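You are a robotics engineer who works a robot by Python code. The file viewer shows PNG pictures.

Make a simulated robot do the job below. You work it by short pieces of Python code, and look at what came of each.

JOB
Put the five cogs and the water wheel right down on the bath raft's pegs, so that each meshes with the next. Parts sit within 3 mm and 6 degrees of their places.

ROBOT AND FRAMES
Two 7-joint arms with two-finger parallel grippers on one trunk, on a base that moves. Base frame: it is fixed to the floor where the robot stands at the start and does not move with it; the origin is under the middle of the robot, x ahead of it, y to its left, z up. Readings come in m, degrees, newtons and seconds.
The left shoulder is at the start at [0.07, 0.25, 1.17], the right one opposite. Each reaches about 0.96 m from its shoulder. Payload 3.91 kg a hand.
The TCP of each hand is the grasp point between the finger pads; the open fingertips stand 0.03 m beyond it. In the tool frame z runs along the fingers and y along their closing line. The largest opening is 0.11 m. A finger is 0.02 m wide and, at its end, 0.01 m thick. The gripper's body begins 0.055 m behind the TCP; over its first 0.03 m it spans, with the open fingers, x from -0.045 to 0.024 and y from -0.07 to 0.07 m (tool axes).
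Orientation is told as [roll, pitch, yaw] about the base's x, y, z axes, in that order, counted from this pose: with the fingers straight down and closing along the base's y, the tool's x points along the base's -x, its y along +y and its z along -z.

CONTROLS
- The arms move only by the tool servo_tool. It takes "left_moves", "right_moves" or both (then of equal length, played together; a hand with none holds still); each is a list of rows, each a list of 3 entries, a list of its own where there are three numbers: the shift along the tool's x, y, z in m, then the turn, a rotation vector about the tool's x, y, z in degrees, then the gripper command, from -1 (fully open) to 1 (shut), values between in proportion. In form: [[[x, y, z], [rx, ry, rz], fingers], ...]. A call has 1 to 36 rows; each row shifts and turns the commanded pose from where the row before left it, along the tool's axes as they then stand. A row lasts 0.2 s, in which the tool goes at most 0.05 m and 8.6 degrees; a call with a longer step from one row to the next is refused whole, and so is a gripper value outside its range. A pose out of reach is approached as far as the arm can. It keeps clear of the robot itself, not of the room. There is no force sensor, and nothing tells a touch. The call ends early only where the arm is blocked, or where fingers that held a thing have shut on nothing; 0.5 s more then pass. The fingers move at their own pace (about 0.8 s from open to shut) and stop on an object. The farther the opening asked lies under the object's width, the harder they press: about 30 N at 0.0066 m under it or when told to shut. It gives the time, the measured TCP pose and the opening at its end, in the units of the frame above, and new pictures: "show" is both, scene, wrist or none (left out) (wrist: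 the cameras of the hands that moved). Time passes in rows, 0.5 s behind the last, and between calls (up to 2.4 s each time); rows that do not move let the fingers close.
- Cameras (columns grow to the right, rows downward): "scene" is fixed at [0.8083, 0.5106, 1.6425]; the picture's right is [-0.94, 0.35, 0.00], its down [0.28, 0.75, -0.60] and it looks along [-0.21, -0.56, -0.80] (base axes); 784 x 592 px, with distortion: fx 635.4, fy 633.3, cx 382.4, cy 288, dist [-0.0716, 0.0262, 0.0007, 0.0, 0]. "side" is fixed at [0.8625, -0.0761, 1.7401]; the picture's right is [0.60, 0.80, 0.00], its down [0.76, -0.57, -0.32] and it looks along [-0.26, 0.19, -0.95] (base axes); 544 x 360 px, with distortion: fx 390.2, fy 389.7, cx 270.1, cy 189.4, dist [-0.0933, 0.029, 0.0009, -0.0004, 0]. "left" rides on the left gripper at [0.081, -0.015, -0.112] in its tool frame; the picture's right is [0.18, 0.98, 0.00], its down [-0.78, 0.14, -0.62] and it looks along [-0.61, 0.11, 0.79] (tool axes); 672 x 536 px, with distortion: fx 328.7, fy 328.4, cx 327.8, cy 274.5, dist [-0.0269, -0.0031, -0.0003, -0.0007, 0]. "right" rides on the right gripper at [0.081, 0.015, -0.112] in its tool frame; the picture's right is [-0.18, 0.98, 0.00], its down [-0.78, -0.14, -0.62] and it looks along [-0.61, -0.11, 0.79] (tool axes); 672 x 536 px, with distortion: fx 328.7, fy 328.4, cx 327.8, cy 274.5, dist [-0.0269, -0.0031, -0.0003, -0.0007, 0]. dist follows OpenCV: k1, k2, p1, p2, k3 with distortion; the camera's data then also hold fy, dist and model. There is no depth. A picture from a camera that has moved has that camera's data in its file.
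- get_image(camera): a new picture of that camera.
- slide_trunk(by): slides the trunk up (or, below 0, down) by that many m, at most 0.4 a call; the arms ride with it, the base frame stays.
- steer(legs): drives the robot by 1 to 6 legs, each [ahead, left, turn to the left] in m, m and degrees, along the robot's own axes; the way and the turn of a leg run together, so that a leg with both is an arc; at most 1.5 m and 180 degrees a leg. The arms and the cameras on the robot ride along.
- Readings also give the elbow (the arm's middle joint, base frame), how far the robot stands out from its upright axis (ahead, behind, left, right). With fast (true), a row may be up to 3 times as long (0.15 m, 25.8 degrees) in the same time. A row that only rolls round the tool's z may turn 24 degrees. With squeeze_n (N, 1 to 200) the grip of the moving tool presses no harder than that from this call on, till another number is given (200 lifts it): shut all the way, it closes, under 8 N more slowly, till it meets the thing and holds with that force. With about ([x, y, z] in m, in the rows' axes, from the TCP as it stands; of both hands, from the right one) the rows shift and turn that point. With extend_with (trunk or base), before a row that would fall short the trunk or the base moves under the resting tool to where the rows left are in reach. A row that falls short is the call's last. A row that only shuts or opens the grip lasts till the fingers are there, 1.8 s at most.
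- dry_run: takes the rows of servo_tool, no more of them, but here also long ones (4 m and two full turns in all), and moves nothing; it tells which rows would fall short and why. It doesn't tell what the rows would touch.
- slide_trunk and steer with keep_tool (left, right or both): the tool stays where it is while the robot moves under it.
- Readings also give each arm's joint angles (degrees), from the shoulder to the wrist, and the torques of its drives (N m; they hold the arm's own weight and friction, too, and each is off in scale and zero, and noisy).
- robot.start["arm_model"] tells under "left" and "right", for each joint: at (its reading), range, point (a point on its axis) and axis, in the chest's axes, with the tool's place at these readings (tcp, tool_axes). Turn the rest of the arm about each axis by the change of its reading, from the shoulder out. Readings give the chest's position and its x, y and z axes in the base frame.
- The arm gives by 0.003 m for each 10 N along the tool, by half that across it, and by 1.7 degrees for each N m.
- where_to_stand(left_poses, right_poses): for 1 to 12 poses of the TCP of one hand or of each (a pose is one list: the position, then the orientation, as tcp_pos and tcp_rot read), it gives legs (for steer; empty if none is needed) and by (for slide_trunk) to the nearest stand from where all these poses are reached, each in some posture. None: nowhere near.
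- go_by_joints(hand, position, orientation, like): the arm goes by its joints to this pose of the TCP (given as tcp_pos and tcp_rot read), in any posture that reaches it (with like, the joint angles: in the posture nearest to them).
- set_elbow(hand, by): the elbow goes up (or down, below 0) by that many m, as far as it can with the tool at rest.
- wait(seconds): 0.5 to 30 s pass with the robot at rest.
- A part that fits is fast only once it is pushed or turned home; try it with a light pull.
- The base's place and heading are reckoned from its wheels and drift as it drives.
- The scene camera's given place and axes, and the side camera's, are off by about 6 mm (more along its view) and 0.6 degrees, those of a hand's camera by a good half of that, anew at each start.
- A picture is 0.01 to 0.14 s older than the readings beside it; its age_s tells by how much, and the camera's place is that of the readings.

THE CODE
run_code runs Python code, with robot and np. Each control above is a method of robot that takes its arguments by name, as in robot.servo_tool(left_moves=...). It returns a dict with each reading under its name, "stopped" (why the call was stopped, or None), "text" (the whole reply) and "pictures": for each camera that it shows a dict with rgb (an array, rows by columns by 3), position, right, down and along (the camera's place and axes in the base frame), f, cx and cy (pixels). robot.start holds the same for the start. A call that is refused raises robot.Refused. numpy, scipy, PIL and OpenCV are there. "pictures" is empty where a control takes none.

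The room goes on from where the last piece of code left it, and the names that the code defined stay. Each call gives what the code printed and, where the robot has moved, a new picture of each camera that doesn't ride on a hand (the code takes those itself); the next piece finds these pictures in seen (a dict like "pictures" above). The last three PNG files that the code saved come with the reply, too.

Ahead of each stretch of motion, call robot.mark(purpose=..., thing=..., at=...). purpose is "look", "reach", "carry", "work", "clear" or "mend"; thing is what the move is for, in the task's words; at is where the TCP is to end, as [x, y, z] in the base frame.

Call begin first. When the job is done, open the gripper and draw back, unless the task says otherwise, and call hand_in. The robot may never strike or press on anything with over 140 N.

Request:
begin()

```text
The code runs in /workdir/runs/start0.
clock: 0.0
left_tcp_pos: [0.5933, 0.3142, 1.1133]
left_tcp_rot: [0.0, 0.0, 0.1]
left_gripper_width: 0.1098
left_joint angles: [85.6, 50.1, -63.1, 97.4, -90.0, 113.6, -133.4]
left_joint torques: [20.75, -1.08, 8.41, 0.06, -0.18, 0.05, -0.01]
left_elbow: [0.3395, 0.5468, 1.1568]
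right_tcp_pos: [0.4851, -0.1274, 1.1623]
right_tcp_rot: [0.1, 0.1, 0.0]
right_gripper_width: 0.11
right_joint angles: [96.1, 34.9, -67.9, 111.9, -75.1, 111.5, -99.1]
right_joint torques: [31.88, -0.14, 10.37, -4.0, 0.45, -0.16, -0.03]
right_elbow: [0.409, -0.4615, 1.2135]
trunk travel left (down, up): [-0.605, 0.335]
robot x, y, heading: [-0.0011, 0.0001, 0.0]
stands out: [0.649, 0.29, 0.631, 0.542]
chest position: [0.0047, 0.0017, 1.1689]
chest axes: [[1.0, 0.0, -0.004], [0.0, 1.0, -0.0006], [0.004, 0.0006, 1.0]]
at 0 s; pictures: scene, side
```

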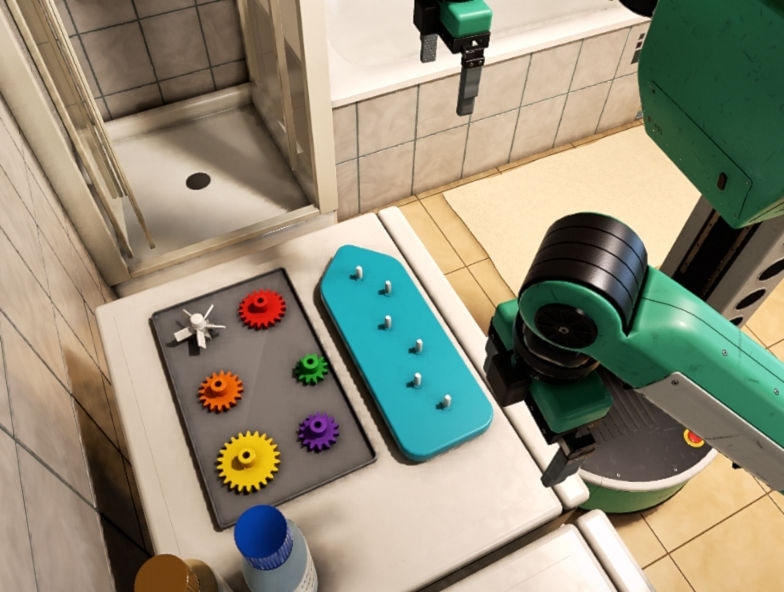

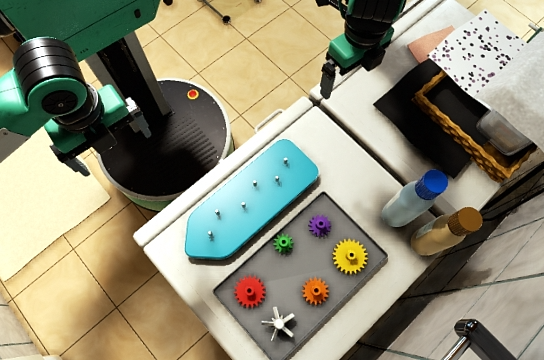

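```python
import cv2, os
from PIL import Image
print(robot.start.keys())
print(robot.start['text'])
P0={}
for c in ['scene','side','left','right']:
    r=robot.get_image(camera=c)
    P0[c]=r['pictures'][c]
    print(c,{k:v for k,v in P0[c].items() if k!='rgb'})
def crop(p,box,s,name):
    im=Image.fromarray(p['rgb'] if isinstance(p,dict) else p).crop(box)
    im=im.resize((int(im.width*s),int(im.height*s)),Image.BICUBIC); im.save(name)
crop(P0['scene'],(140,230,510,540),3.5,'a.png')
crop(P0['side'],(170,120,400,360),5,'b.png')
Image.fromarray(np.hstack([P0['left']['rgb'],P0['right']['rgb']])).save('c.png')
```

```text
dict_keys(['stopped', 'text', 'clock', 'left_tcp_pos', 'left_tcp_rot', 'left_gripper_width', 'left_joint angles', 'left_joint torques', 'left_elbow', 'right_tcp_pos', 'right_tcp_rot', 'right_gripper_width', 'right_joint angles', 'right_joint torques', 'right_elbow', 'trunk travel left (down, up)', 'robot x, y, heading', 'stands out', 'chest position', 'chest axes', 'pictures', 'arm_model'])
clock: 0.0
left_tcp_pos: [0.5933, 0.3142, 1.1133]
left_tcp_rot: [0.0, 0.0, 0.1]
left_gripper_width: 0.1098
left_joint angles: [85.6, 50.1, -63.1, 97.4, -90.0, 113.6, -133.4]
left_joint torques: [20.75, -1.08, 8.41, 0.06, -0.18, 0.05, -0.01]
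left_elbow: [0.3395, 0.5468, 1.1568]
right_tcp_pos: [0.4851, -0.1274, 1.1623]
right_tcp_rot: [0.1, 0.1, 0.0]
right_gripper_width: 0.11
right_joint angles: [96.1, 34.9, -67.9, 111.9, -75.1, 111.5, -99.1]
right_joint torques: [31.88, -0.14, 10.37, -4.0, 0.45, -0.16, -0.03]
right_elbow: [0.409, -0.4615, 1.2135]
trunk travel left (down, up): [-0.605, 0.335]
robot x, y, heading: [-0.0011, 0.0001, 0.0]
stands out: [0.649, 0.29, 0.631, 0.542]
chest position: [0.0047, 0.0017, 1.1689]
chest axes: [[1.0, 0.0, -0.004], [0.0, 1.0, -0.0006], [0.004, 0.0006, 1.0]]
scene {'position': array([0.8083, 0.5106, 1.6425]), 'right': array([-0.9375,  0.3479,  0.    ]), 'down': array([ 0.2791,  0.7521, -0.5971]), 'along': array([-0.2077, -0.5598, -0.8022]), 'f': 635.4, 'cx': 382.4, 'cy': 288.0, 'fy': 633.3, 'dist': array([-0.0716,  0.0262,  0.0007,  0.    ,  0.    ]), 'model': 'radial', 'age_s': 0.05}
side {'position': array([ 0.8625, -0.0761,  1.7401]), 'right': array([0.5976, 0.8018, 0.    ]), 'down': array([ 0.7601, -0.5665, -0.3182]), 'along': array([-0.2551,  0.1902, -0.948 ]), 'f': 390.2, 'cx': 270.1, 'cy': 189.4, 'fy': 389.7, 'dist': array([-0.0933,  0.029 ,  0.0009, -0.0004,  0.    ]), 'model': 'radial', 'age_s': 0.025}
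left {'position': array([0.5113, 0.2985, 1.2261]), 'right': array([-1.804e-01,  9.836e-01,  3.000e-04]), 'down': array([0.7763, 0.1423, 0.6141]), 'along': array([ 0.604 ,  0.1109, -0.7892]), 'f': 328.7, 'cx': 327.8, 'cy': 274.5, 'fy': 328.4, 'dist': array([-0.0269, -0.0031, -0.0003, -0.0007,  0.    ]), 'model': 'radial', 'age_s': 0.048}
right {'position': array([ 0.4031, -0.1118,  1.2732]), 'right': array([ 1.798e-01,  9.837e-01, -8.000e-04]), 'down': array([ 0.7754, -0.1412,  0.6154]), 'along': array([ 0.6053, -0.1113, -0.7882]), 'f': 328.7, 'cx': 327.8, 'cy': 274.5, 'fy': 328.4, 'dist': array([-0.0269, -0.0031, -0.0003, -0.0007,  0.    ]), 'model': 'radial', 'age_s': 0.02}
at 0 s; pictures: a.png, b.png, c.png
```

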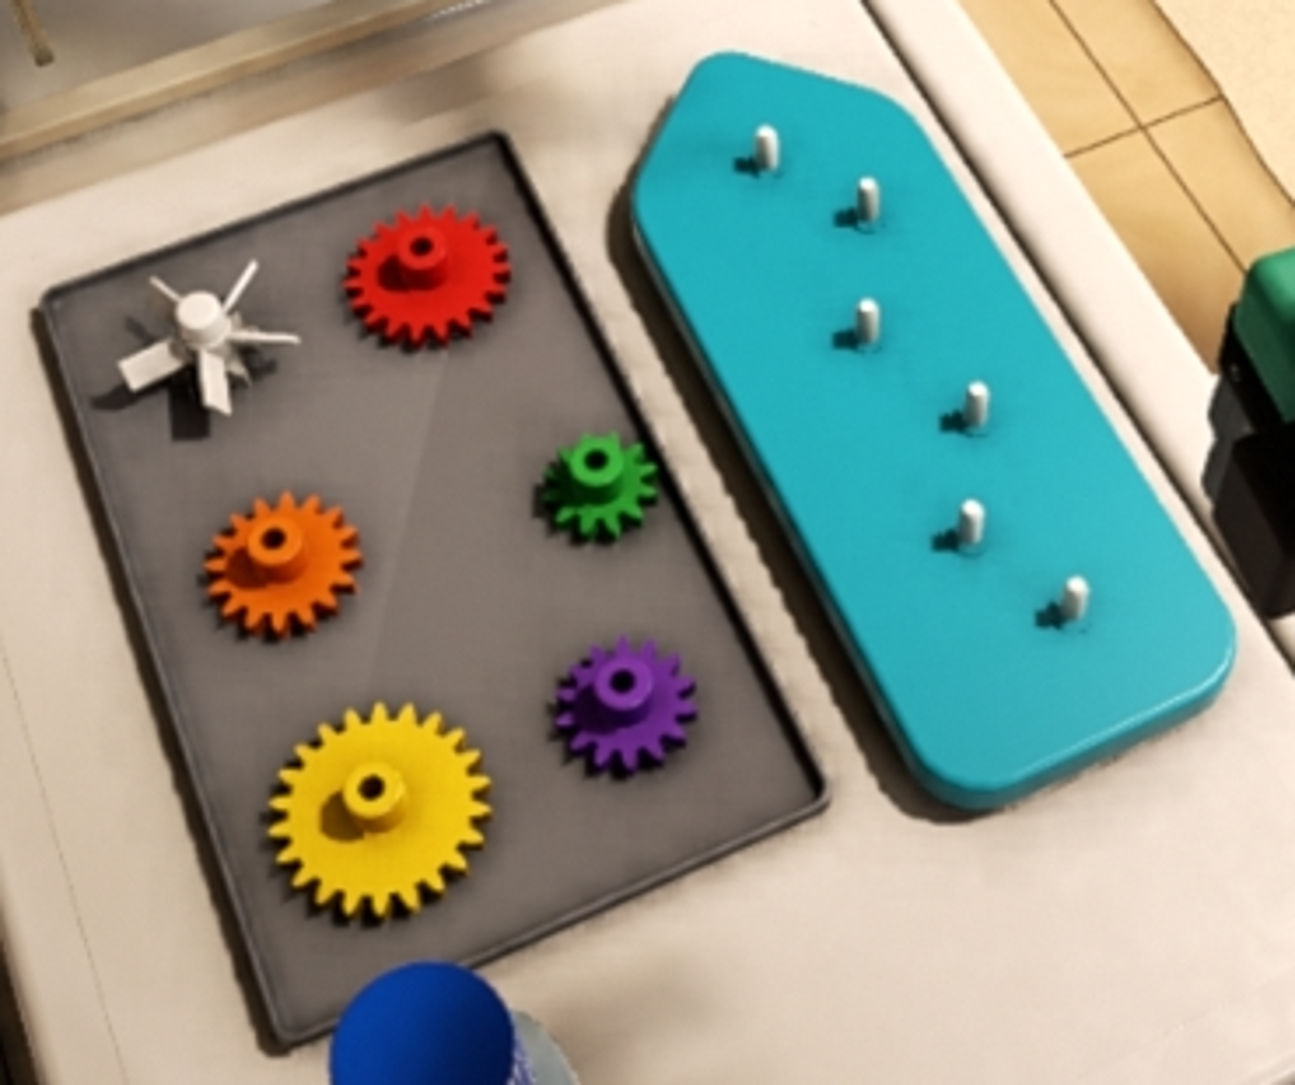

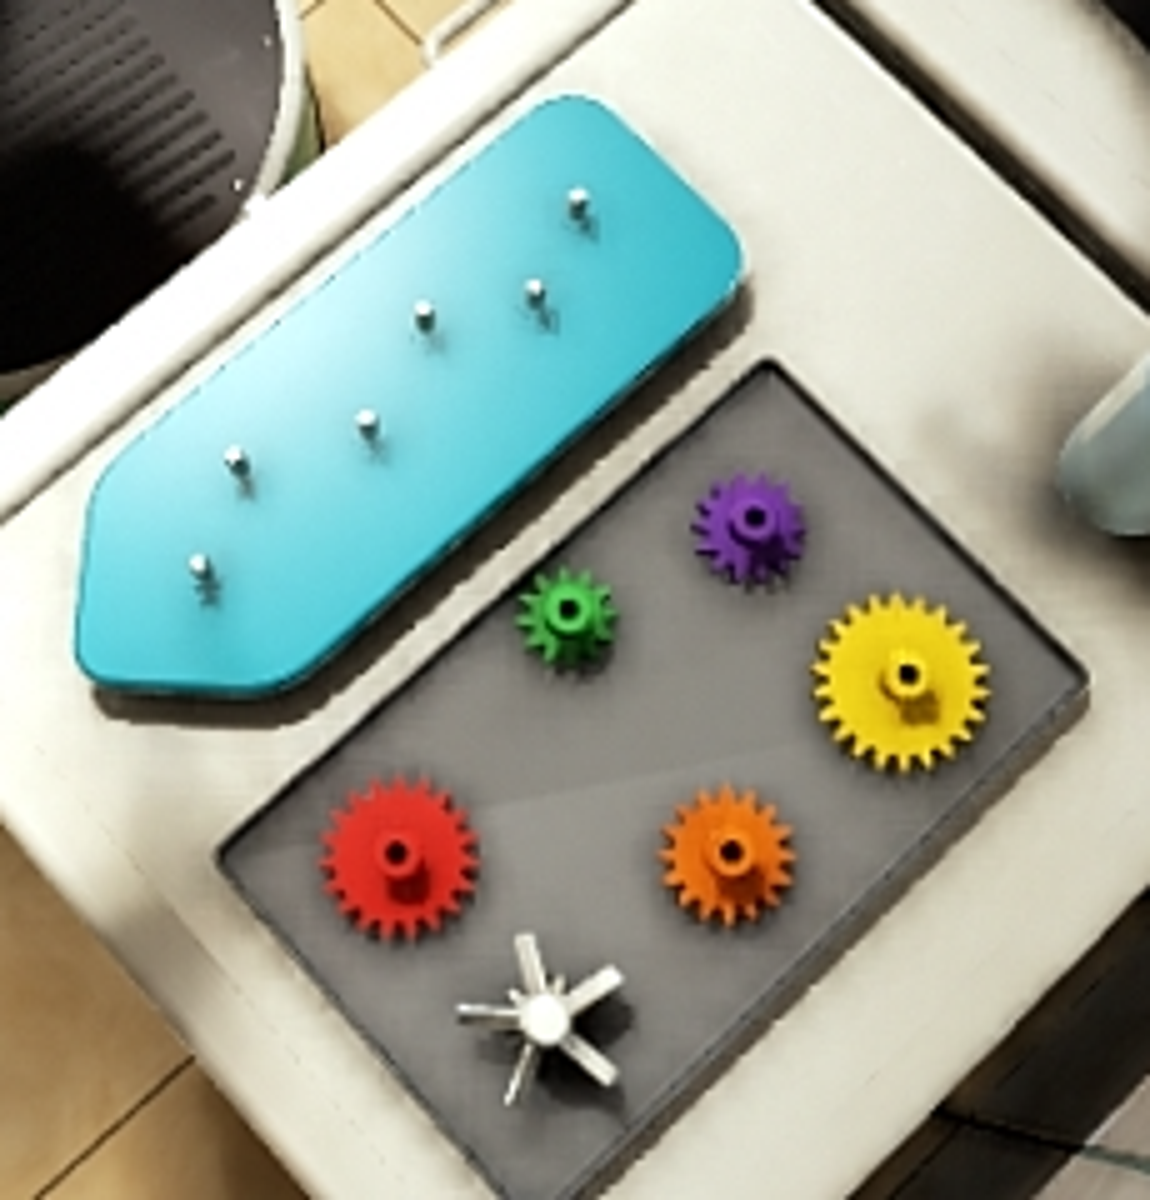

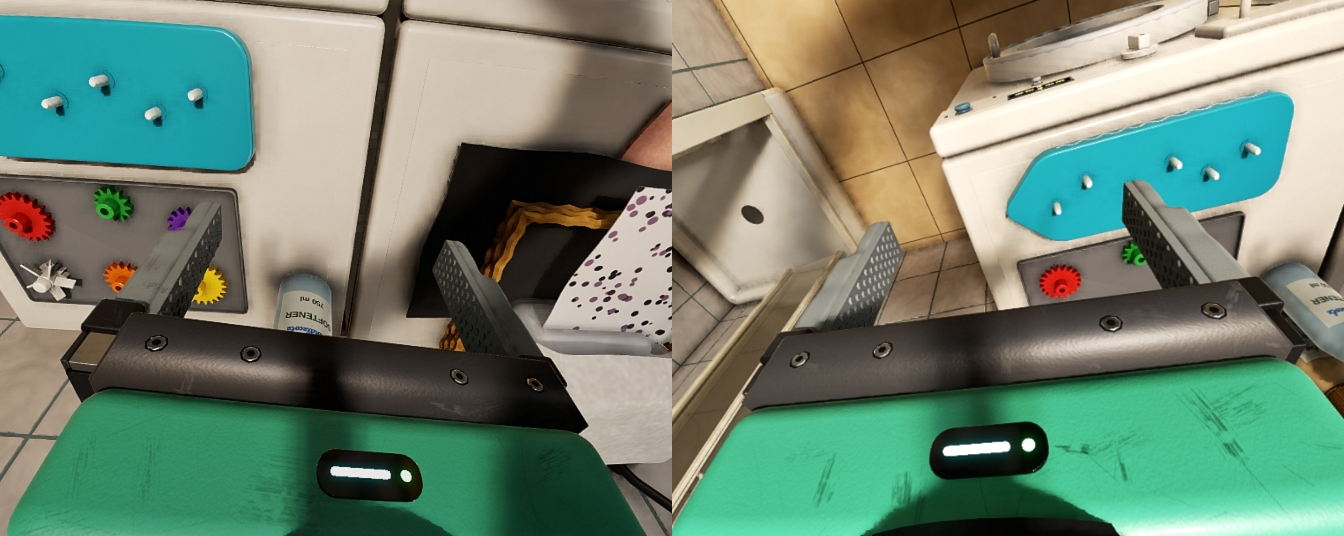

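```python
from scipy.optimize import least_squares
from scipy.spatial.transform import Rotation as Rot
def camR(p):
    R=np.array([p['right'],p['down'],p['along']],float)
    u,s,vt=np.linalg.svd(R); return u@vt
def K(p): return np.array([[p['f'],0,p['cx']],[0,p['fy'],p['cy']],[0,0,1.]])
def proj(p,X):
    X=np.atleast_2d(np.array(X,float)); Xc=(X-p['position'])@camR(p).T
    x=Xc[:,0]/Xc[:,2]; y=Xc[:,1]/Xc[:,2]; k1,k2,p1,p2,k3=p['dist']; r2=x*x+y*y
    a=1+k1*r2+k2*r2*r2+k3*r2**3
    xd=x*a+2*p1*x*y+p2*(r2+2*x*x); yd=y*a+p1*(r2+2*y*y)+2*p2*x*y
    return np.c_[p['f']*xd+p['cx'],p['fy']*yd+p['cy']]
def ray(p,uv):
    uv=np.array(uv,float).reshape(-1,1,2)
    n=cv2.undistortPointsIter(uv,K(p),np.array(p['dist'],float),None,None,(3,50,1e-10)).reshape(-1,2)
    d=np.c_[n,np.ones(len(n))]@camR(p); return d/np.linalg.norm(d,axis=1)[:,None]
def onz(p,uv,z):
    d=ray(p,uv); t=(z-p['position'][2])/d[:,2]; return p['position']+d*t[:,None]
def tri(obs):
    A=np.zeros((3,3));b=np.zeros(3)
    for p,uv in obs:
        d=ray(p,uv)[0]; M=np.eye(3)-np.outer(d,d); A+=M; b+=M@p['position']
    X=np.linalg.solve(A,b); return X,[np.round(proj(p,X)[0]-uv,1) for p,uv in obs]
def un(uv,off,s): return (np.array(uv,float)+0.5)/s-0.5+np.array(off)
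sc=un([(766,132),(867,184),(867,305),(976,389),(970,508),(1075,584),(421,246),(596,460),(623,682),(274,539),(371,789),(198,305)],(140,230),3.5)
sd=un([(200,565),(236,457),(366,418),(424,310),(535,288),(578,198),(396,852),(568,609),(756,516),(732,851),(908,674),(545,1022)],(170,120),5)
names=['p0','p1','p2','p3','p4','p5','red','green','purple','orange','yellow','wheel']
X0={}
for n,a,b in zip(names,sc,sd):
    X,e=tri([(P0['scene'],a),(P0['side'],b)]); X0[n]=X; print(n,X.round(4),e)
for i in range(5): print(np.linalg.norm((X0['p%d'%i]-X0['p%d'%(i+1)])[:2]))
crop(P0['left'],(0,40,260,320),4.5,'a.png')
crop(P0['right'],(320,80,640,310),4,'b.png')
crop(P0['scene'],(160,285,300,365),9,'c.png')
print(robot.start['arm_model'])
```

```text
p0 [ 0.6309 -0.0739  0.8766] [array([-0.1,  0.1]), array([-0.1, -0.1])]
p1 [ 0.5988 -0.0322  0.8756] [array([ 0.1, -0. ]), array([0., 0.])]
p2 [0.6201 0.0267 0.8753] [array([ 0.6, -0.3]), array([0.3, 0.3])]
p3 [0.5927 0.0796 0.8736] [array([ 0.6, -0.3]), array([0.3, 0.3])]
p4 [0.6149 0.1287 0.8717] [array([ 0.9, -0.5]), array([0.4, 0.4])]
p5 [0.5898 0.1734 0.8712] [array([ 0.7, -0.4]), array([0.3, 0.3])]
red [ 0.7867 -0.0768  0.8631] [array([ 0.8, -0.3]), array([0.4, 0.4])]
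green [0.7454 0.0497 0.8596] [array([ 1. , -0.4]), array([0.4, 0.5])]
purple [0.7631 0.1463 0.8588] [array([ 1.3, -0.6]), array([0.5, 0.6])]
orange [0.8753 0.0419 0.8622] [array([ 1.3, -0.5]), array([0.6, 0.6])]
yellow [0.8627 0.1554 0.8591] [array([ 1.8, -0.8]), array([0.8, 0.8])]
wheel [ 0.8824 -0.0677  0.8788] [array([ 0.6, -0.2]), array([0.3, 0.3])]
0.052598292233888705
0.06263449293471099
0.0596393298705002
0.053887529759498634
0.05127036057735456
{'left': {'at': [85.6, 50.15, -63.08, 97.44, -89.95, 113.58, -133.37], 'range': [[-66.0, 170.0], [-23.0, 147.0], [-147.0, 147.0], [2.0, 144.0], [-164.0, 164.0], [-115.0, 115.0], [-172.0, 172.0]], 'point': [[0.0653, 0.1737, 0.0007], [0.0653, 0.2493, 0.0007], [0.142, 0.3415, -0.0048], [0.3353, 0.545, -0.0097], [0.424, 0.4799, 0.0383], [0.5817, 0.3122, 0.1399], [0.5821, 0.3123, 0.0849]], 'axis': [[0.0, -1.0, -0.0006], [0.0727, -0.0006, 0.9974], [-0.6391, -0.7677, 0.0462], [0.2818, -0.2896, -0.9147], [-0.6268, 0.6662, -0.4041], [0.7266, 0.687, 0.0055], [-0.007, -0.0006, 1.0]], 'slides': [False, False, False, False, False, False, False], 'tcp': [0.583, 0.3124, -0.0501], 'tool_axes': [[-1.0, -0.0003, -0.007], [-0.0003, 1.0, 0.0006], [0.007, 0.0006, -1.0]]}, 'right': {'at': [96.12, 34.87, -67.87, 111.92, -75.09, 111.52, -99.12], 'range': [[-66.0, 170.0], [-23.0, 147.0], [-147.0, 147.0], [2.0, 144.0], [-164.0, 164.0], [-115.0, 115.0], [-172.0, 172.0]], 'point': [[0.0653, -0.1751, 0.0005], [0.0653, -0.2507, 0.0005], [0.1631, -0.3193, 0.0113], [0.4012, -0.4641, 0.0453], [0.4371, -0.3603, 0.0938], [0.4736, -0.1293, 0.1865], [0.474, -0.1293, 0.1315]], 'axis': [[0.0, -1.0, -0.0006], [0.1107, 0.0006, -0.9939], [0.8155, -0.5717, 0.0905], [-0.3165, -0.3096, 0.8966], [0.1451, 0.9183, 0.3683], [-0.9873, 0.1587, -0.0069], [0.007, 0.0004, -1.0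]], 'slides': [False, False, False, False, False, False, False], 'tcp': [0.4749, -0.1292, -0.0035], 'tool_axes': [[-1.0, 0.0003, -0.007], [0.0003, 1.0, 0.0004], [0.007, 0.0004, -1.0]]}}
at 0 s; pictures: a.png, b.png, c.png
```

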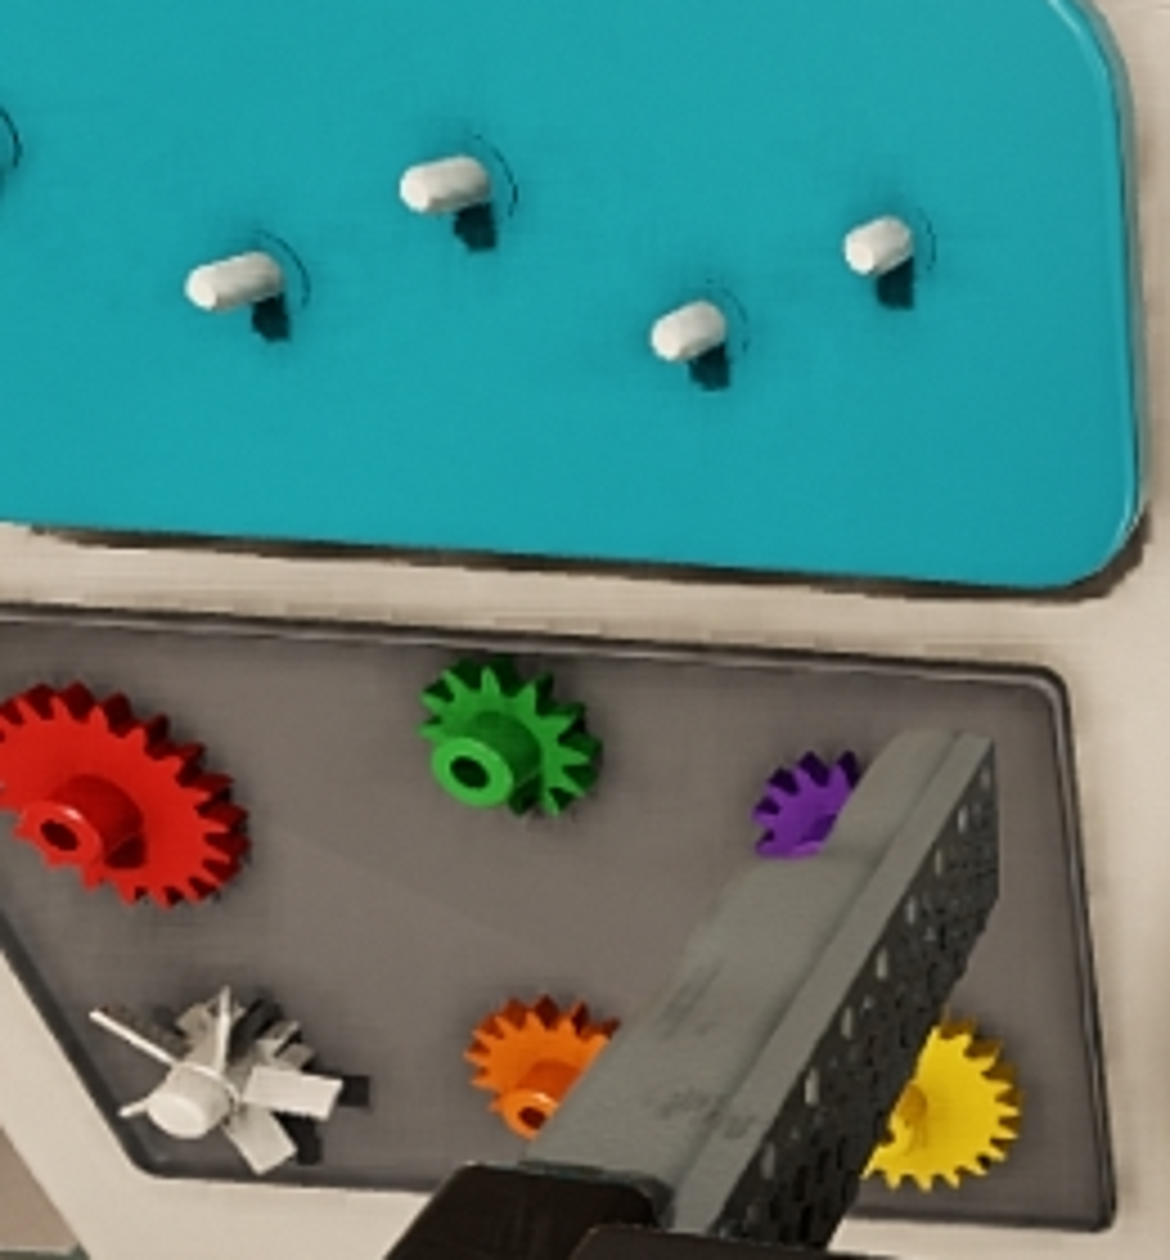

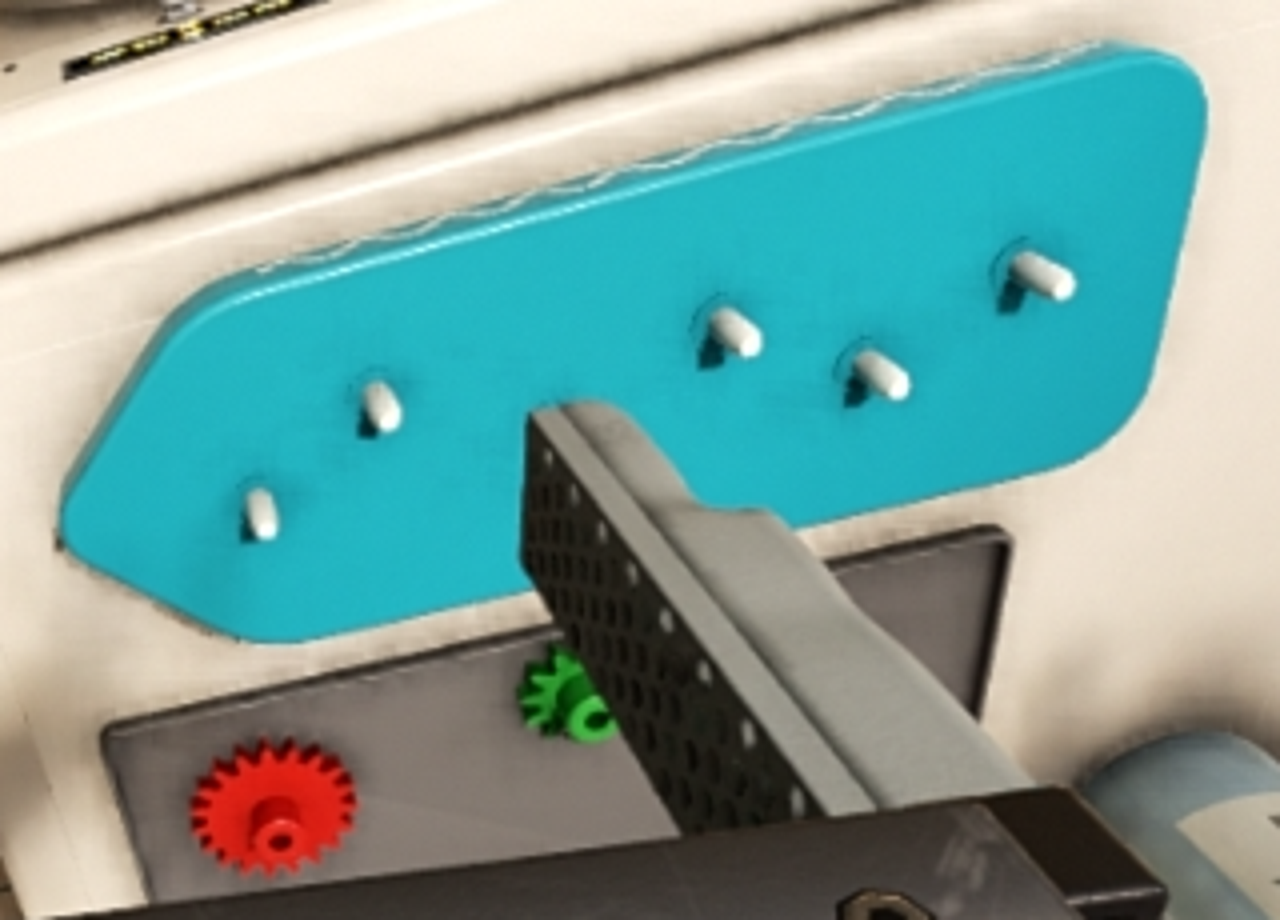

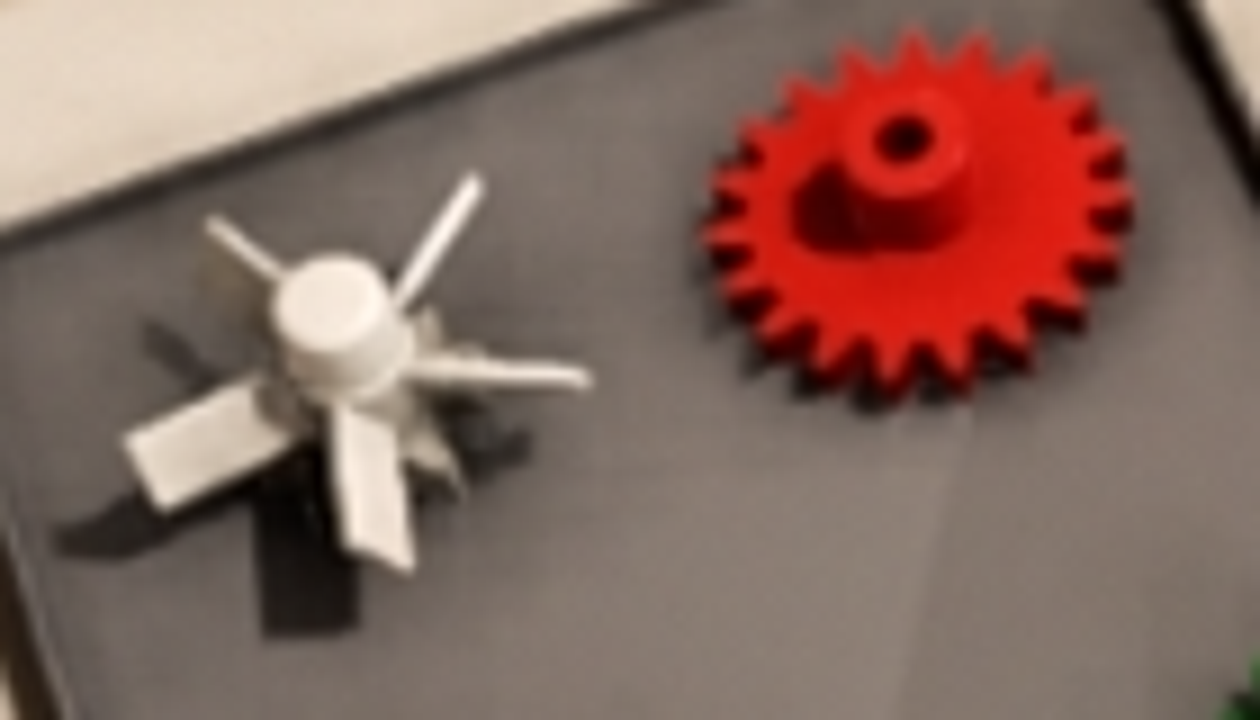

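```python
def rect(p,c,z,half=0.05,res=0.00025):
    # top view: image up = +x, image left = +y
    n=int(round(2*half/res)); g=(np.arange(n)-(n-1)/2)*res
    XX=c[0]-g[:,None]+0*g[None,:]; YY=c[1]-g[None,:]+0*g[:,None]
    uv=proj(p,np.c_[XX.ravel(),YY.ravel(),np.full(n*n,z)]).astype(np.float32)
    return cv2.remap(p['rgb'],uv[:,0].reshape(n,n),uv[:,1].reshape(n,n),cv2.INTER_CUBIC)
def samp(img,uv):
    from scipy.ndimage import map_coordinates
    if img.ndim==2: return map_coordinates(img.astype(float),[uv[:,1],uv[:,0]],order=1,mode='nearest')
    return np.stack([map_coordinates(img[...,k].astype(float),[uv[:,1],uv[:,0]],order=1,mode='nearest') for k in range(img.shape[2])],-1)
rows=[]
for cam in ['scene','side']:
    row=[]
    for n in ['red','green','purple','orange','yellow','wheel']:
        z=X0[n][2]-(0.018 if n!='wheel' else 0.036)
        row.append(rect(P0[cam],X0[n],z,0.045,0.0002))
    Image.fromarray(np.vstack([np.hstack(row[:3]),np.hstack(row[3:])])).save(cam+'.png')
th=np.linspace(0,2*np.pi,720,endpoint=False)
for n in ['red','green','purple','orange','yellow','wheel']:
  for cam in ['scene','side']:
    out=[]
    for r in np.arange(0.013,0.042,0.001):
        z=X0[n][2]-(0.018 if n!='wheel' else 0.036)
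        v=samp(P0[cam]['rgb'],proj(P0[cam],np.c_[X0[n][0]+r*np.cos(th),X0[n][1]+r*np.sin(th),np.full(720,z)]))
        F=np.sqrt((np.abs(np.fft.rfft(v,axis=0))**2).sum(1))[:35]/360; F[:8]=0
        out.append((round(F.max(),1),int(F.argmax()),round(r,3)))
    print(n,cam,sorted(out)[::-1][:4])
```

```text
red scene [(np.float64(41.2), 19, np.float64(0.033)), (np.float64(40.4), 19, np.float64(0.034)), (np.float64(38.2), 19, np.float64(0.032)), (np.float64(36.1), 19, np.float64(0.035))]
red side [(np.float64(36.2), 19, np.float64(0.031)), (np.float64(36.0), 19, np.float64(0.032)), (np.float64(33.3), 19, np.float64(0.033)), (np.float64(31.7), 19, np.float64(0.03))]
green scene [(np.float64(37.1), 12, np.float64(0.021)), (np.float64(36.4), 12, np.float64(0.02)), (np.float64(33.8), 12, np.float64(0.022)), (np.float64(33.5), 8, np.float64(0.033))]
green side [(np.float64(33.1), 13, np.float64(0.021)), (np.float64(32.5), 13, np.float64(0.02)), (np.float64(30.0), 13, np.float64(0.022)), (np.float64(27.0), 12, np.float64(0.019))]
purple scene [(np.float64(32.7), 14, np.float64(0.025)), (np.float64(32.3), 14, np.float64(0.026)), (np.float64(31.2), 13, np.float64(0.022)), (np.float64(30.9), 14, np.float64(0.024))]
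purple side [(np.float64(21.7), 13, np.float64(0.024)), (np.float64(21.3), 13, np.float64(0.023)), (np.float64(20.3), 13, np.float64(0.025)), (np.float64(19.3), 13, np.float64(0.022))]
orange scene [(np.float64(47.6), 16, np.float64(0.028)), (np.float64(47.0), 16, np.float64(0.029)), (np.float64(45.8), 15, np.float64(0.026)), (np.float64(44.2), 16, np.float64(0.027))]
orange side [(np.float64(43.8), 15, np.float64(0.025)), (np.float64(42.9), 15, np.float64(0.026)), (np.float64(41.9), 16, np.float64(0.027)), (np.float64(38.4), 15, np.float64(0.024))]
yellow scene [(np.float64(74.0), 23, np.float64(0.04)), (np.float64(73.8), 23, np.float64(0.039)), (np.float64(73.1), 21, np.float64(0.036)), (np.float64(71.2), 21, np.float64(0.037))]
yellow side [(np.float64(77.6), 21, np.float64(0.036)), (np.float64(73.7), 21, np.float64(0.037)), (np.float64(71.7), 21, np.float64(0.035)), (np.float64(62.8), 23, np.float64(0.039))]
wheel scene [(np.float64(36.9), 15, np.float64(0.029)), (np.float64(36.7), 15, np.float64(0.03)), (np.float64(36.4), 10, np.float64(0.024)), (np.float64(35.8), 10, np.float64(0.022))]
wheel side [(np.float64(57.7), 10, np.float64(0.019)), (np.float64(56.7), 10, np.float64(0.02)), (np.float64(53.6), 10, np.float64(0.021)), (np.float64(52.0), 10, np.float64(0.018))]
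at 0 s; pictures: scene.png, side.png
```

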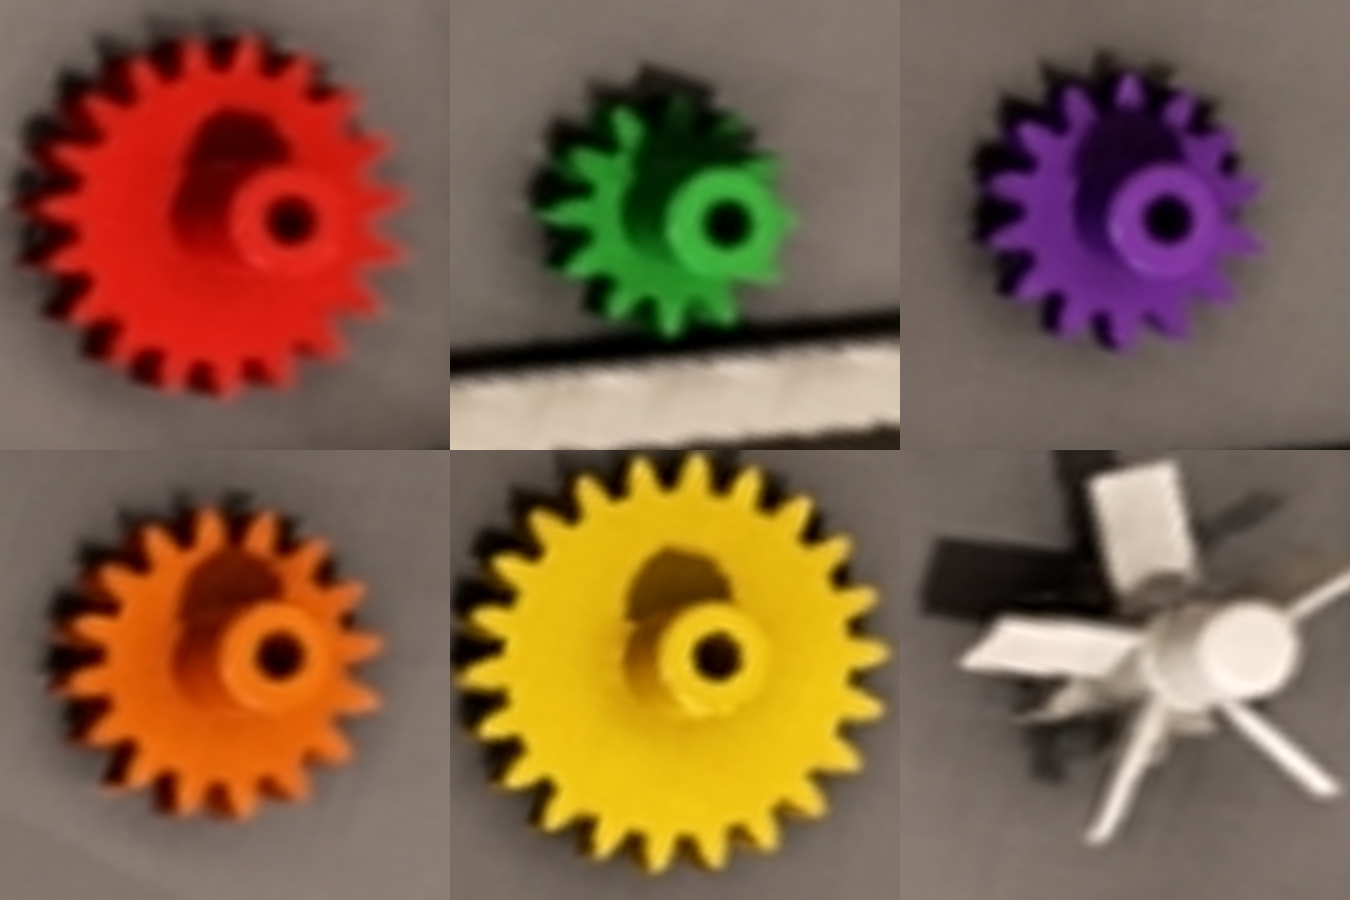

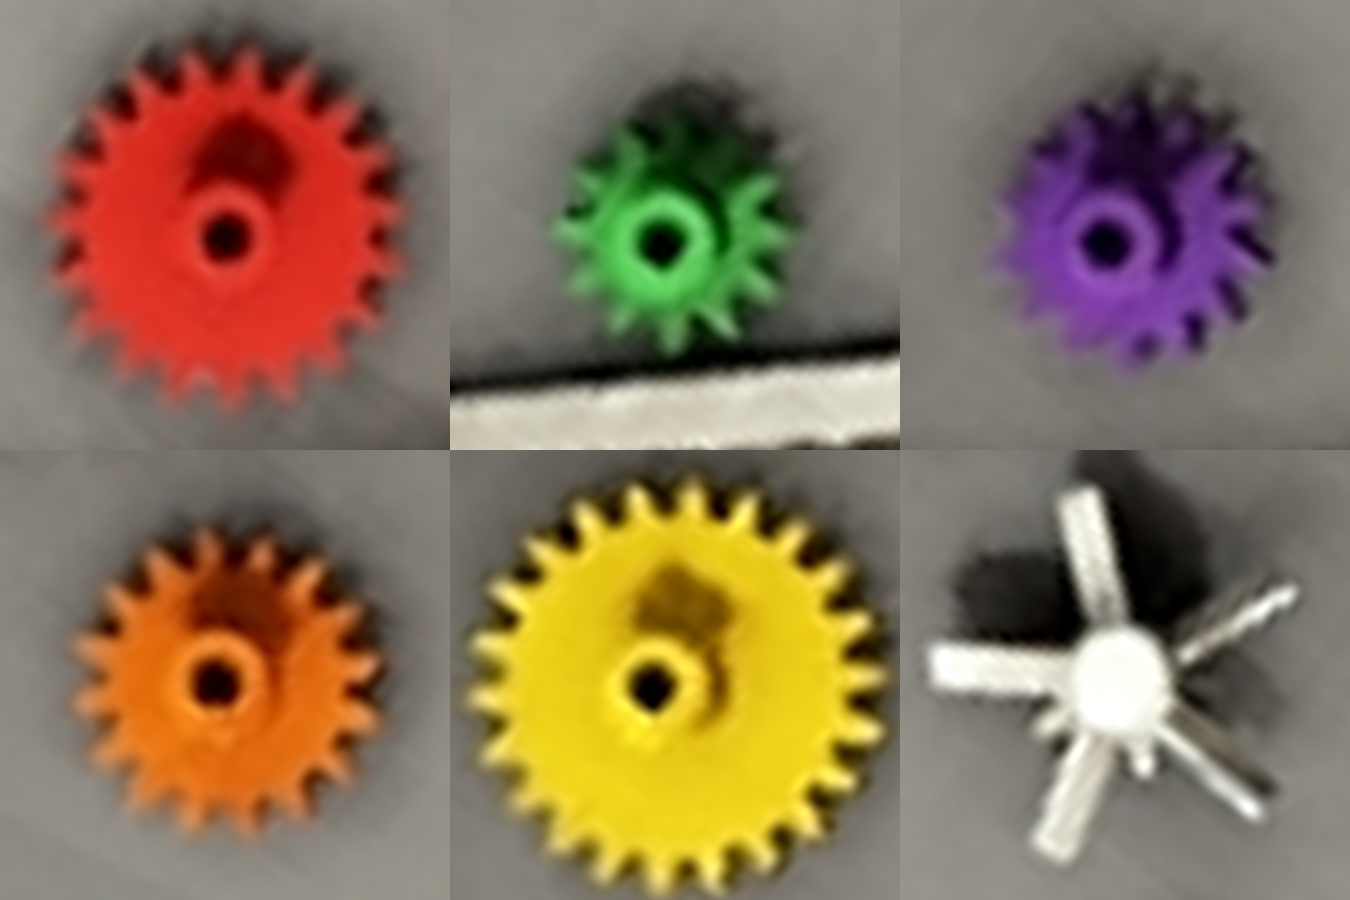

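```python
crop(P0['right'],(230,0,672,200),3,'a.png')
crop(P0['side'],(80,50,340,270),5,'b.png')
poses=[[*X0[n][:2],0.875,0,0,0] for n in ['red','green','purple','orange','yellow','wheel']]+[[*X0[n][:2],0.89,0,0,0] for n in ['p0','p5']]+[[*X0[n][:2],0.96,0,0,0] for n in ['orange','yellow','wheel']]
poses=[[float(v) for v in p] for p in poses]
print(robot.where_to_stand(left_poses=poses)['text'])
print(robot.where_to_stand(right_poses=poses)['text'])
# washer top front edge, bottles
print(onz(P0['side'],[(135,238),(305,97),(258,127),(280,110)],0.82))
print(tri([(P0['scene'],(261,531)),(P0['side'],(435,182))]),tri([(P0['scene'],(163,580)),(P0['side'],(468,219))]))
for z in [0.2,0.25,0.3]:
    print(z,onz(P0['side'],[(229,150),(215,175),(190,194),(150,200),(105,180),(215,100)],z).round(3).tolist(), onz(P0['scene'],[(600,486),(650,484),(700,468)],z).round(3).tolist())
```

```text
legs: [[0.15, -0.15, 0.0], [0.0, 0.0, -15.0]]
by: 0.0
legs: [[0.075, 0.0, 0.0], [0.0, 0.0, 60.0]]
by: 0.0
[[ 0.51924298 -0.22707751  0.82      ]
 [ 0.45865927  0.34342026  0.82      ]
 [ 0.45650673  0.18675932  0.82      ]
 [ 0.45037748  0.26423953  0.82      ]]
(array([0.85389185, 0.32047549, 1.0560602 ]), [array([ 0.9, -0.4]), array([0.4, 0.3])]) (array([0.94688691, 0.32837924, 1.04213914]), [array([ 2.6, -1.1]), array([1.1, 0.8])])
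0.2 [[0.198, 0.198, 0.2], [0.257, 0.085, 0.2], [0.265, -0.046, 0.2], [0.187, -0.196, 0.2], [-0.007, -0.306, 0.2], [-0.046, 0.289, 0.2]] [[0.161, 0.219, 0.2], [0.048, 0.257, 0.2], [-0.087, 0.268, 0.2]]
0.25 [[0.219, 0.189, 0.25], [0.277, 0.079, 0.25], [0.284, -0.047, 0.25], [0.209, -0.192, 0.25], [0.021, -0.299, 0.25], [-0.016, 0.277, 0.25]] [[0.183, 0.229, 0.25], [0.074, 0.266, 0.25], [-0.056, 0.277, 0.25]]
0.3 [[0.241, 0.18, 0.3], [0.297, 0.074, 0.3], [0.304, -0.048, 0.3], [0.231, -0.188, 0.3], [0.049, -0.291, 0.3], [0.013, 0.265, 0.3]] [[0.206, 0.239, 0.3], [0.101, 0.275, 0.3], [-0.025, 0.285, 0.3]]
at 0 s; pictures: scene, side, a.png, b.png
```

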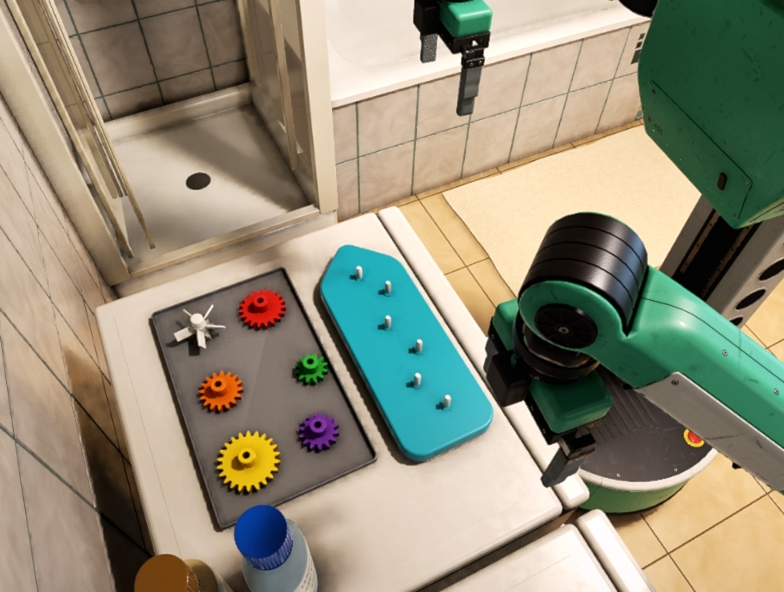

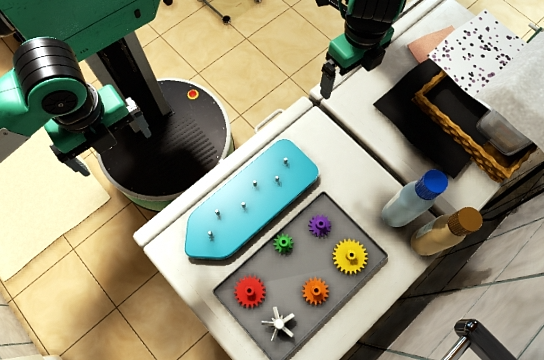

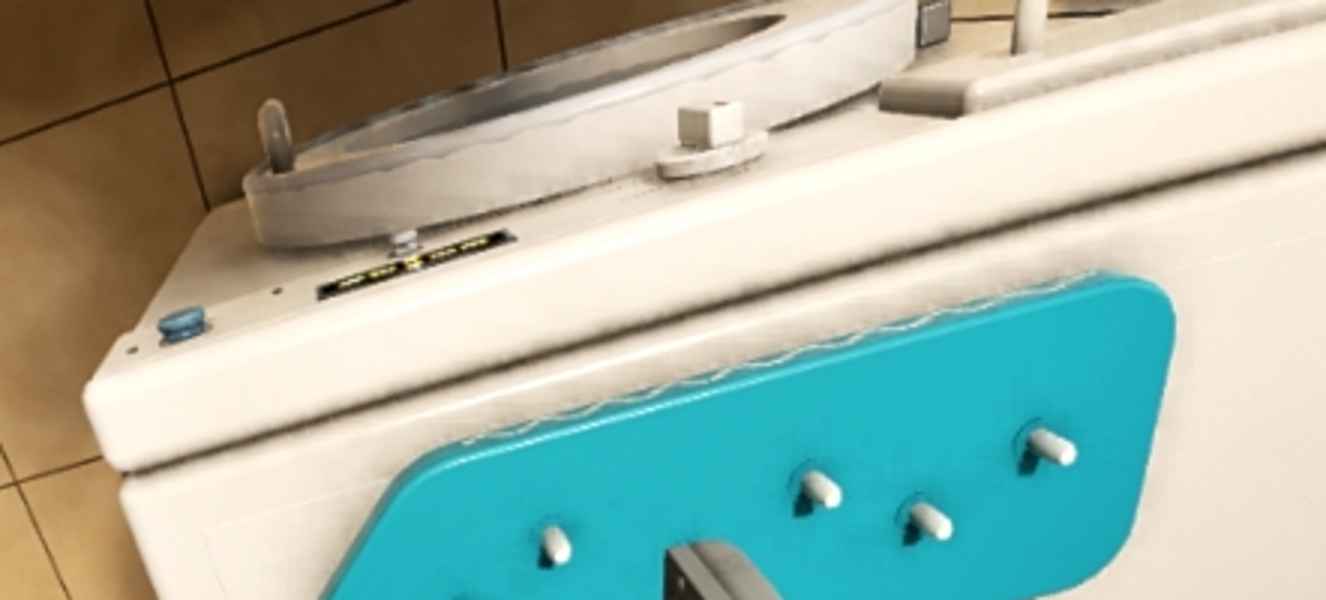

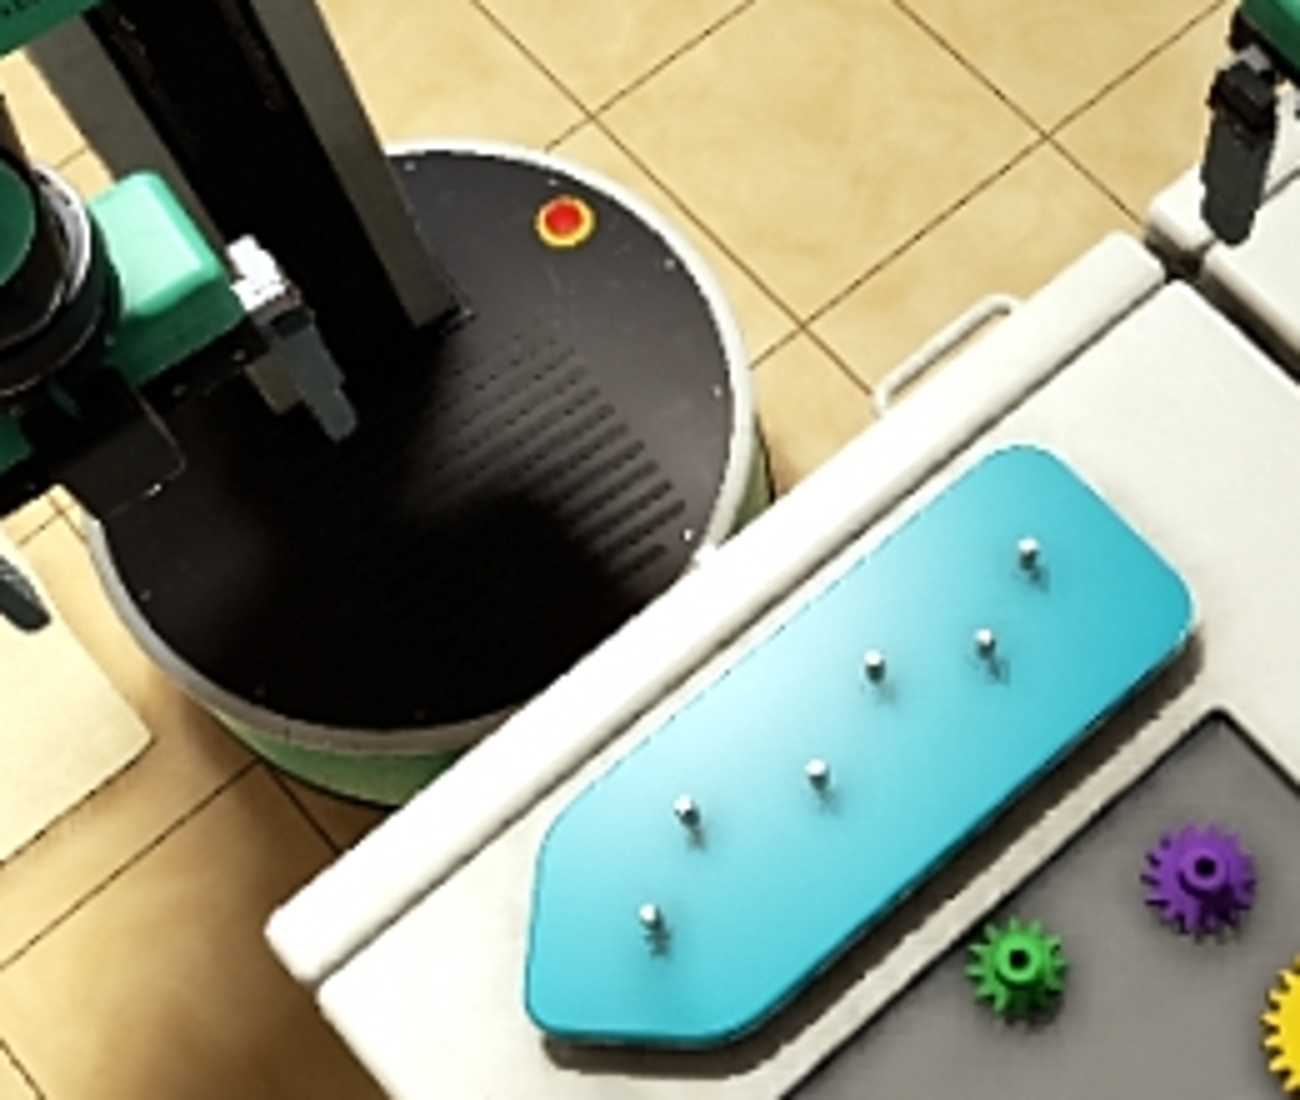

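```python
print('shower',onz(P0['scene'],[(335,222),(120,290)],0.0).round(2))
print('rack',onz(P0['side'],[(227,20),(257,3),(167,3)],0.0).round(2))
print('left stuff',onz(P0['side'],[(375,104),(408,45),(430,55),(485,12)],0.85).round(2))
print(proj(P0['side'],[[0.433,0.589,1.1],[0.1,0.663,1.16],[0.1,0.663,0]]))
```

```text
shower [[ 0.44 -0.96  0.  ]
 [ 1.19 -0.93  0.  ]]
rack [[-0.56  0.68  0.  ]
 [-0.56  0.89  0.  ]
 [-0.88  0.48  0.  ]]
left stuff [[0.6  0.47 0.85]
 [0.51 0.67 0.85]
 [0.57 0.7  0.85]
 [0.56 0.96 0.85]]
[[ 393.19782668  -32.62794888]
 [ 326.65050905 -146.74670249]
 [ 296.85583625  102.60336108]]
at 0 s; pictures: none, as the robot has not moved
```

```python
robot.mark(purpose="reach",thing="orange cog",at=[0.875,0.042,0.877])
r=robot.steer(legs=[[0.08,0.0,30.0]])
print(r['text'])
V=[]
def snap(tag):
    r=robot.get_image(camera='right'); p=r['pictures']['right']; p['tag']=tag
    p['tcp']=np.array(r['right_tcp_pos']); p['rot']=np.array(r['right_tcp_rot']); p['w']=r['right_gripper_width']; p['r']={k:v for k,v in r.items() if k!='pictures'}
    V.append(p); return p
p=snap('after drive'); print(p['tcp'],p['rot'],p['position'])
crop(p,(0,0,672,400),2,'a.png')
```

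```text
clock: 2.3
left_tcp_pos: [0.437, 0.5844, 1.1139]
left_tcp_rot: [-0.1, 0.1, 29.4]
left_gripper_width: 0.1098
left_joint angles: [85.6, 50.1, -63.1, 97.4, -89.9, 113.6, -133.4]
left_joint torques: [20.96, -1.29, 8.77, 0.06, -0.12, -0.03, 0.06]
left_elbow: [0.101, 0.6646, 1.1569]
right_tcp_pos: [0.5606, 0.1487, 1.1616]
right_tcp_rot: [-0.1, 0.2, 29.4]
right_gripper_width: 0.11
right_joint angles: [96.1, 34.8, -67.9, 111.9, -75.0, 111.6, -99.1]
right_joint torques: [31.53, -0.86, 10.53, -4.07, 0.54, -0.11, 0.0]
right_elbow: [0.6562, -0.1831, 1.2125]
trunk travel left (down, up): [-0.605, 0.335]
robot x, y, heading: [0.0741, 0.018, 29.3]
stands out: [0.65, 0.29, 0.631, 0.541]
chest position: [0.08, 0.0243, 1.1693]
chest axes: [[0.8707, 0.4918, -0.0042], [-0.4918, 0.8707, -0.0007], [0.0033, 0.0027, 1.0]]
Traceback (most recent call last):
  File "code6", line 10, in <module>
    p=snap('after drive'); print(p['tcp'],p['rot'],p['position'])
  File "code6", line 8, in snap
    p['tcp']=np.array(r['right_tcp_pos']); p['rot']=np.array(r['right_tcp_rot']); p['w']=r['right_gripper_width']; p['r']={k:v for k,v in r.items() if k!='pictures'}
                      ~^^^^^^^^^^^^^^^^^
KeyError: 'right_tcp_pos'
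at 2 s; pictures: scene, side
```

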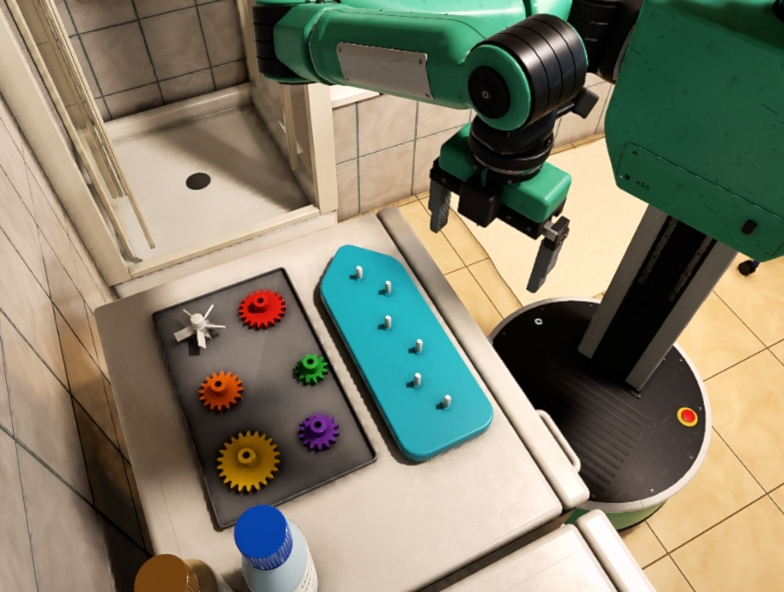

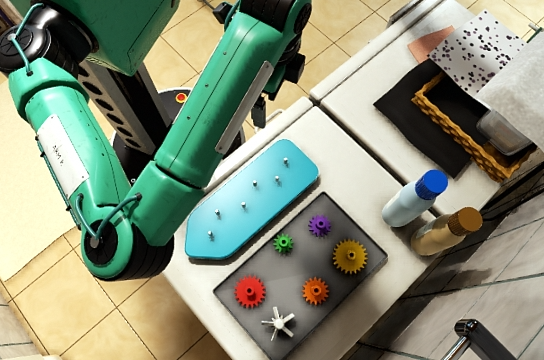

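```python
last=r
def snap(tag):
    r=robot.get_image(camera='right'); p=r['pictures']['right']; p['tag']=tag
    p['tcp']=np.array(last['right_tcp_pos']); p['rot']=np.array(last['right_tcp_rot']); p['w']=last['right_gripper_width']; p['r']={k:v for k,v in last.items() if k!='pictures'}
    p['cmd']=(cmdP.copy(),cmdR.copy())
    V.append(p); return p
R0=np.diag([-1.,1,-1])
def Rof(rot): return Rot.from_euler('xyz',rot,degrees=True).as_matrix()@R0
def rotof(R): return Rot.from_matrix(R@R0.T).as_euler('xyz',degrees=True)
cmdP=np.array(last['right_tcp_pos']); cmdR=Rof([0,0,29.4])
p=snap('after drive'); print(p['tcp'],p['rot'],p['position'])
Rt=Rof(p['rot']); print(Rt.T@(p['position']-p['tcp']), camR(p)@Rt)
Rt=Rof(robot.start['right_tcp_rot']); print(Rt.T@(P0['right']['position']-robot.start['right_tcp_pos']), camR(P0['right'])@Rt)
crop(p,(0,0,672,400),2,'a.png')
print(robot.get_image(camera='right')['pictures']['right']['position'])
```

```text
[0.5606 0.1487 1.1616] [-0.1  0.2 29.4] [0.4826 0.1207 1.2732]
[ 0.08208904  0.01370221 -0.11133822] [[-1.78294273e-01  9.83977061e-01 -5.44216258e-04]
 [-7.74929001e-01 -1.40756062e-01 -6.16175928e-01]
 [-6.06379580e-01 -1.09438910e-01  7.87608361e-01]]
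[ 0.08219343  0.01579328 -0.11072932] [[-0.17979827  0.983701    0.00221992]
 [-0.77435911 -0.14014285 -0.61703156]
 [-0.60666346 -0.11266022  0.78693527]]
[0.4826 0.1207 1.2732]
at 2 s; pictures: a.png
```

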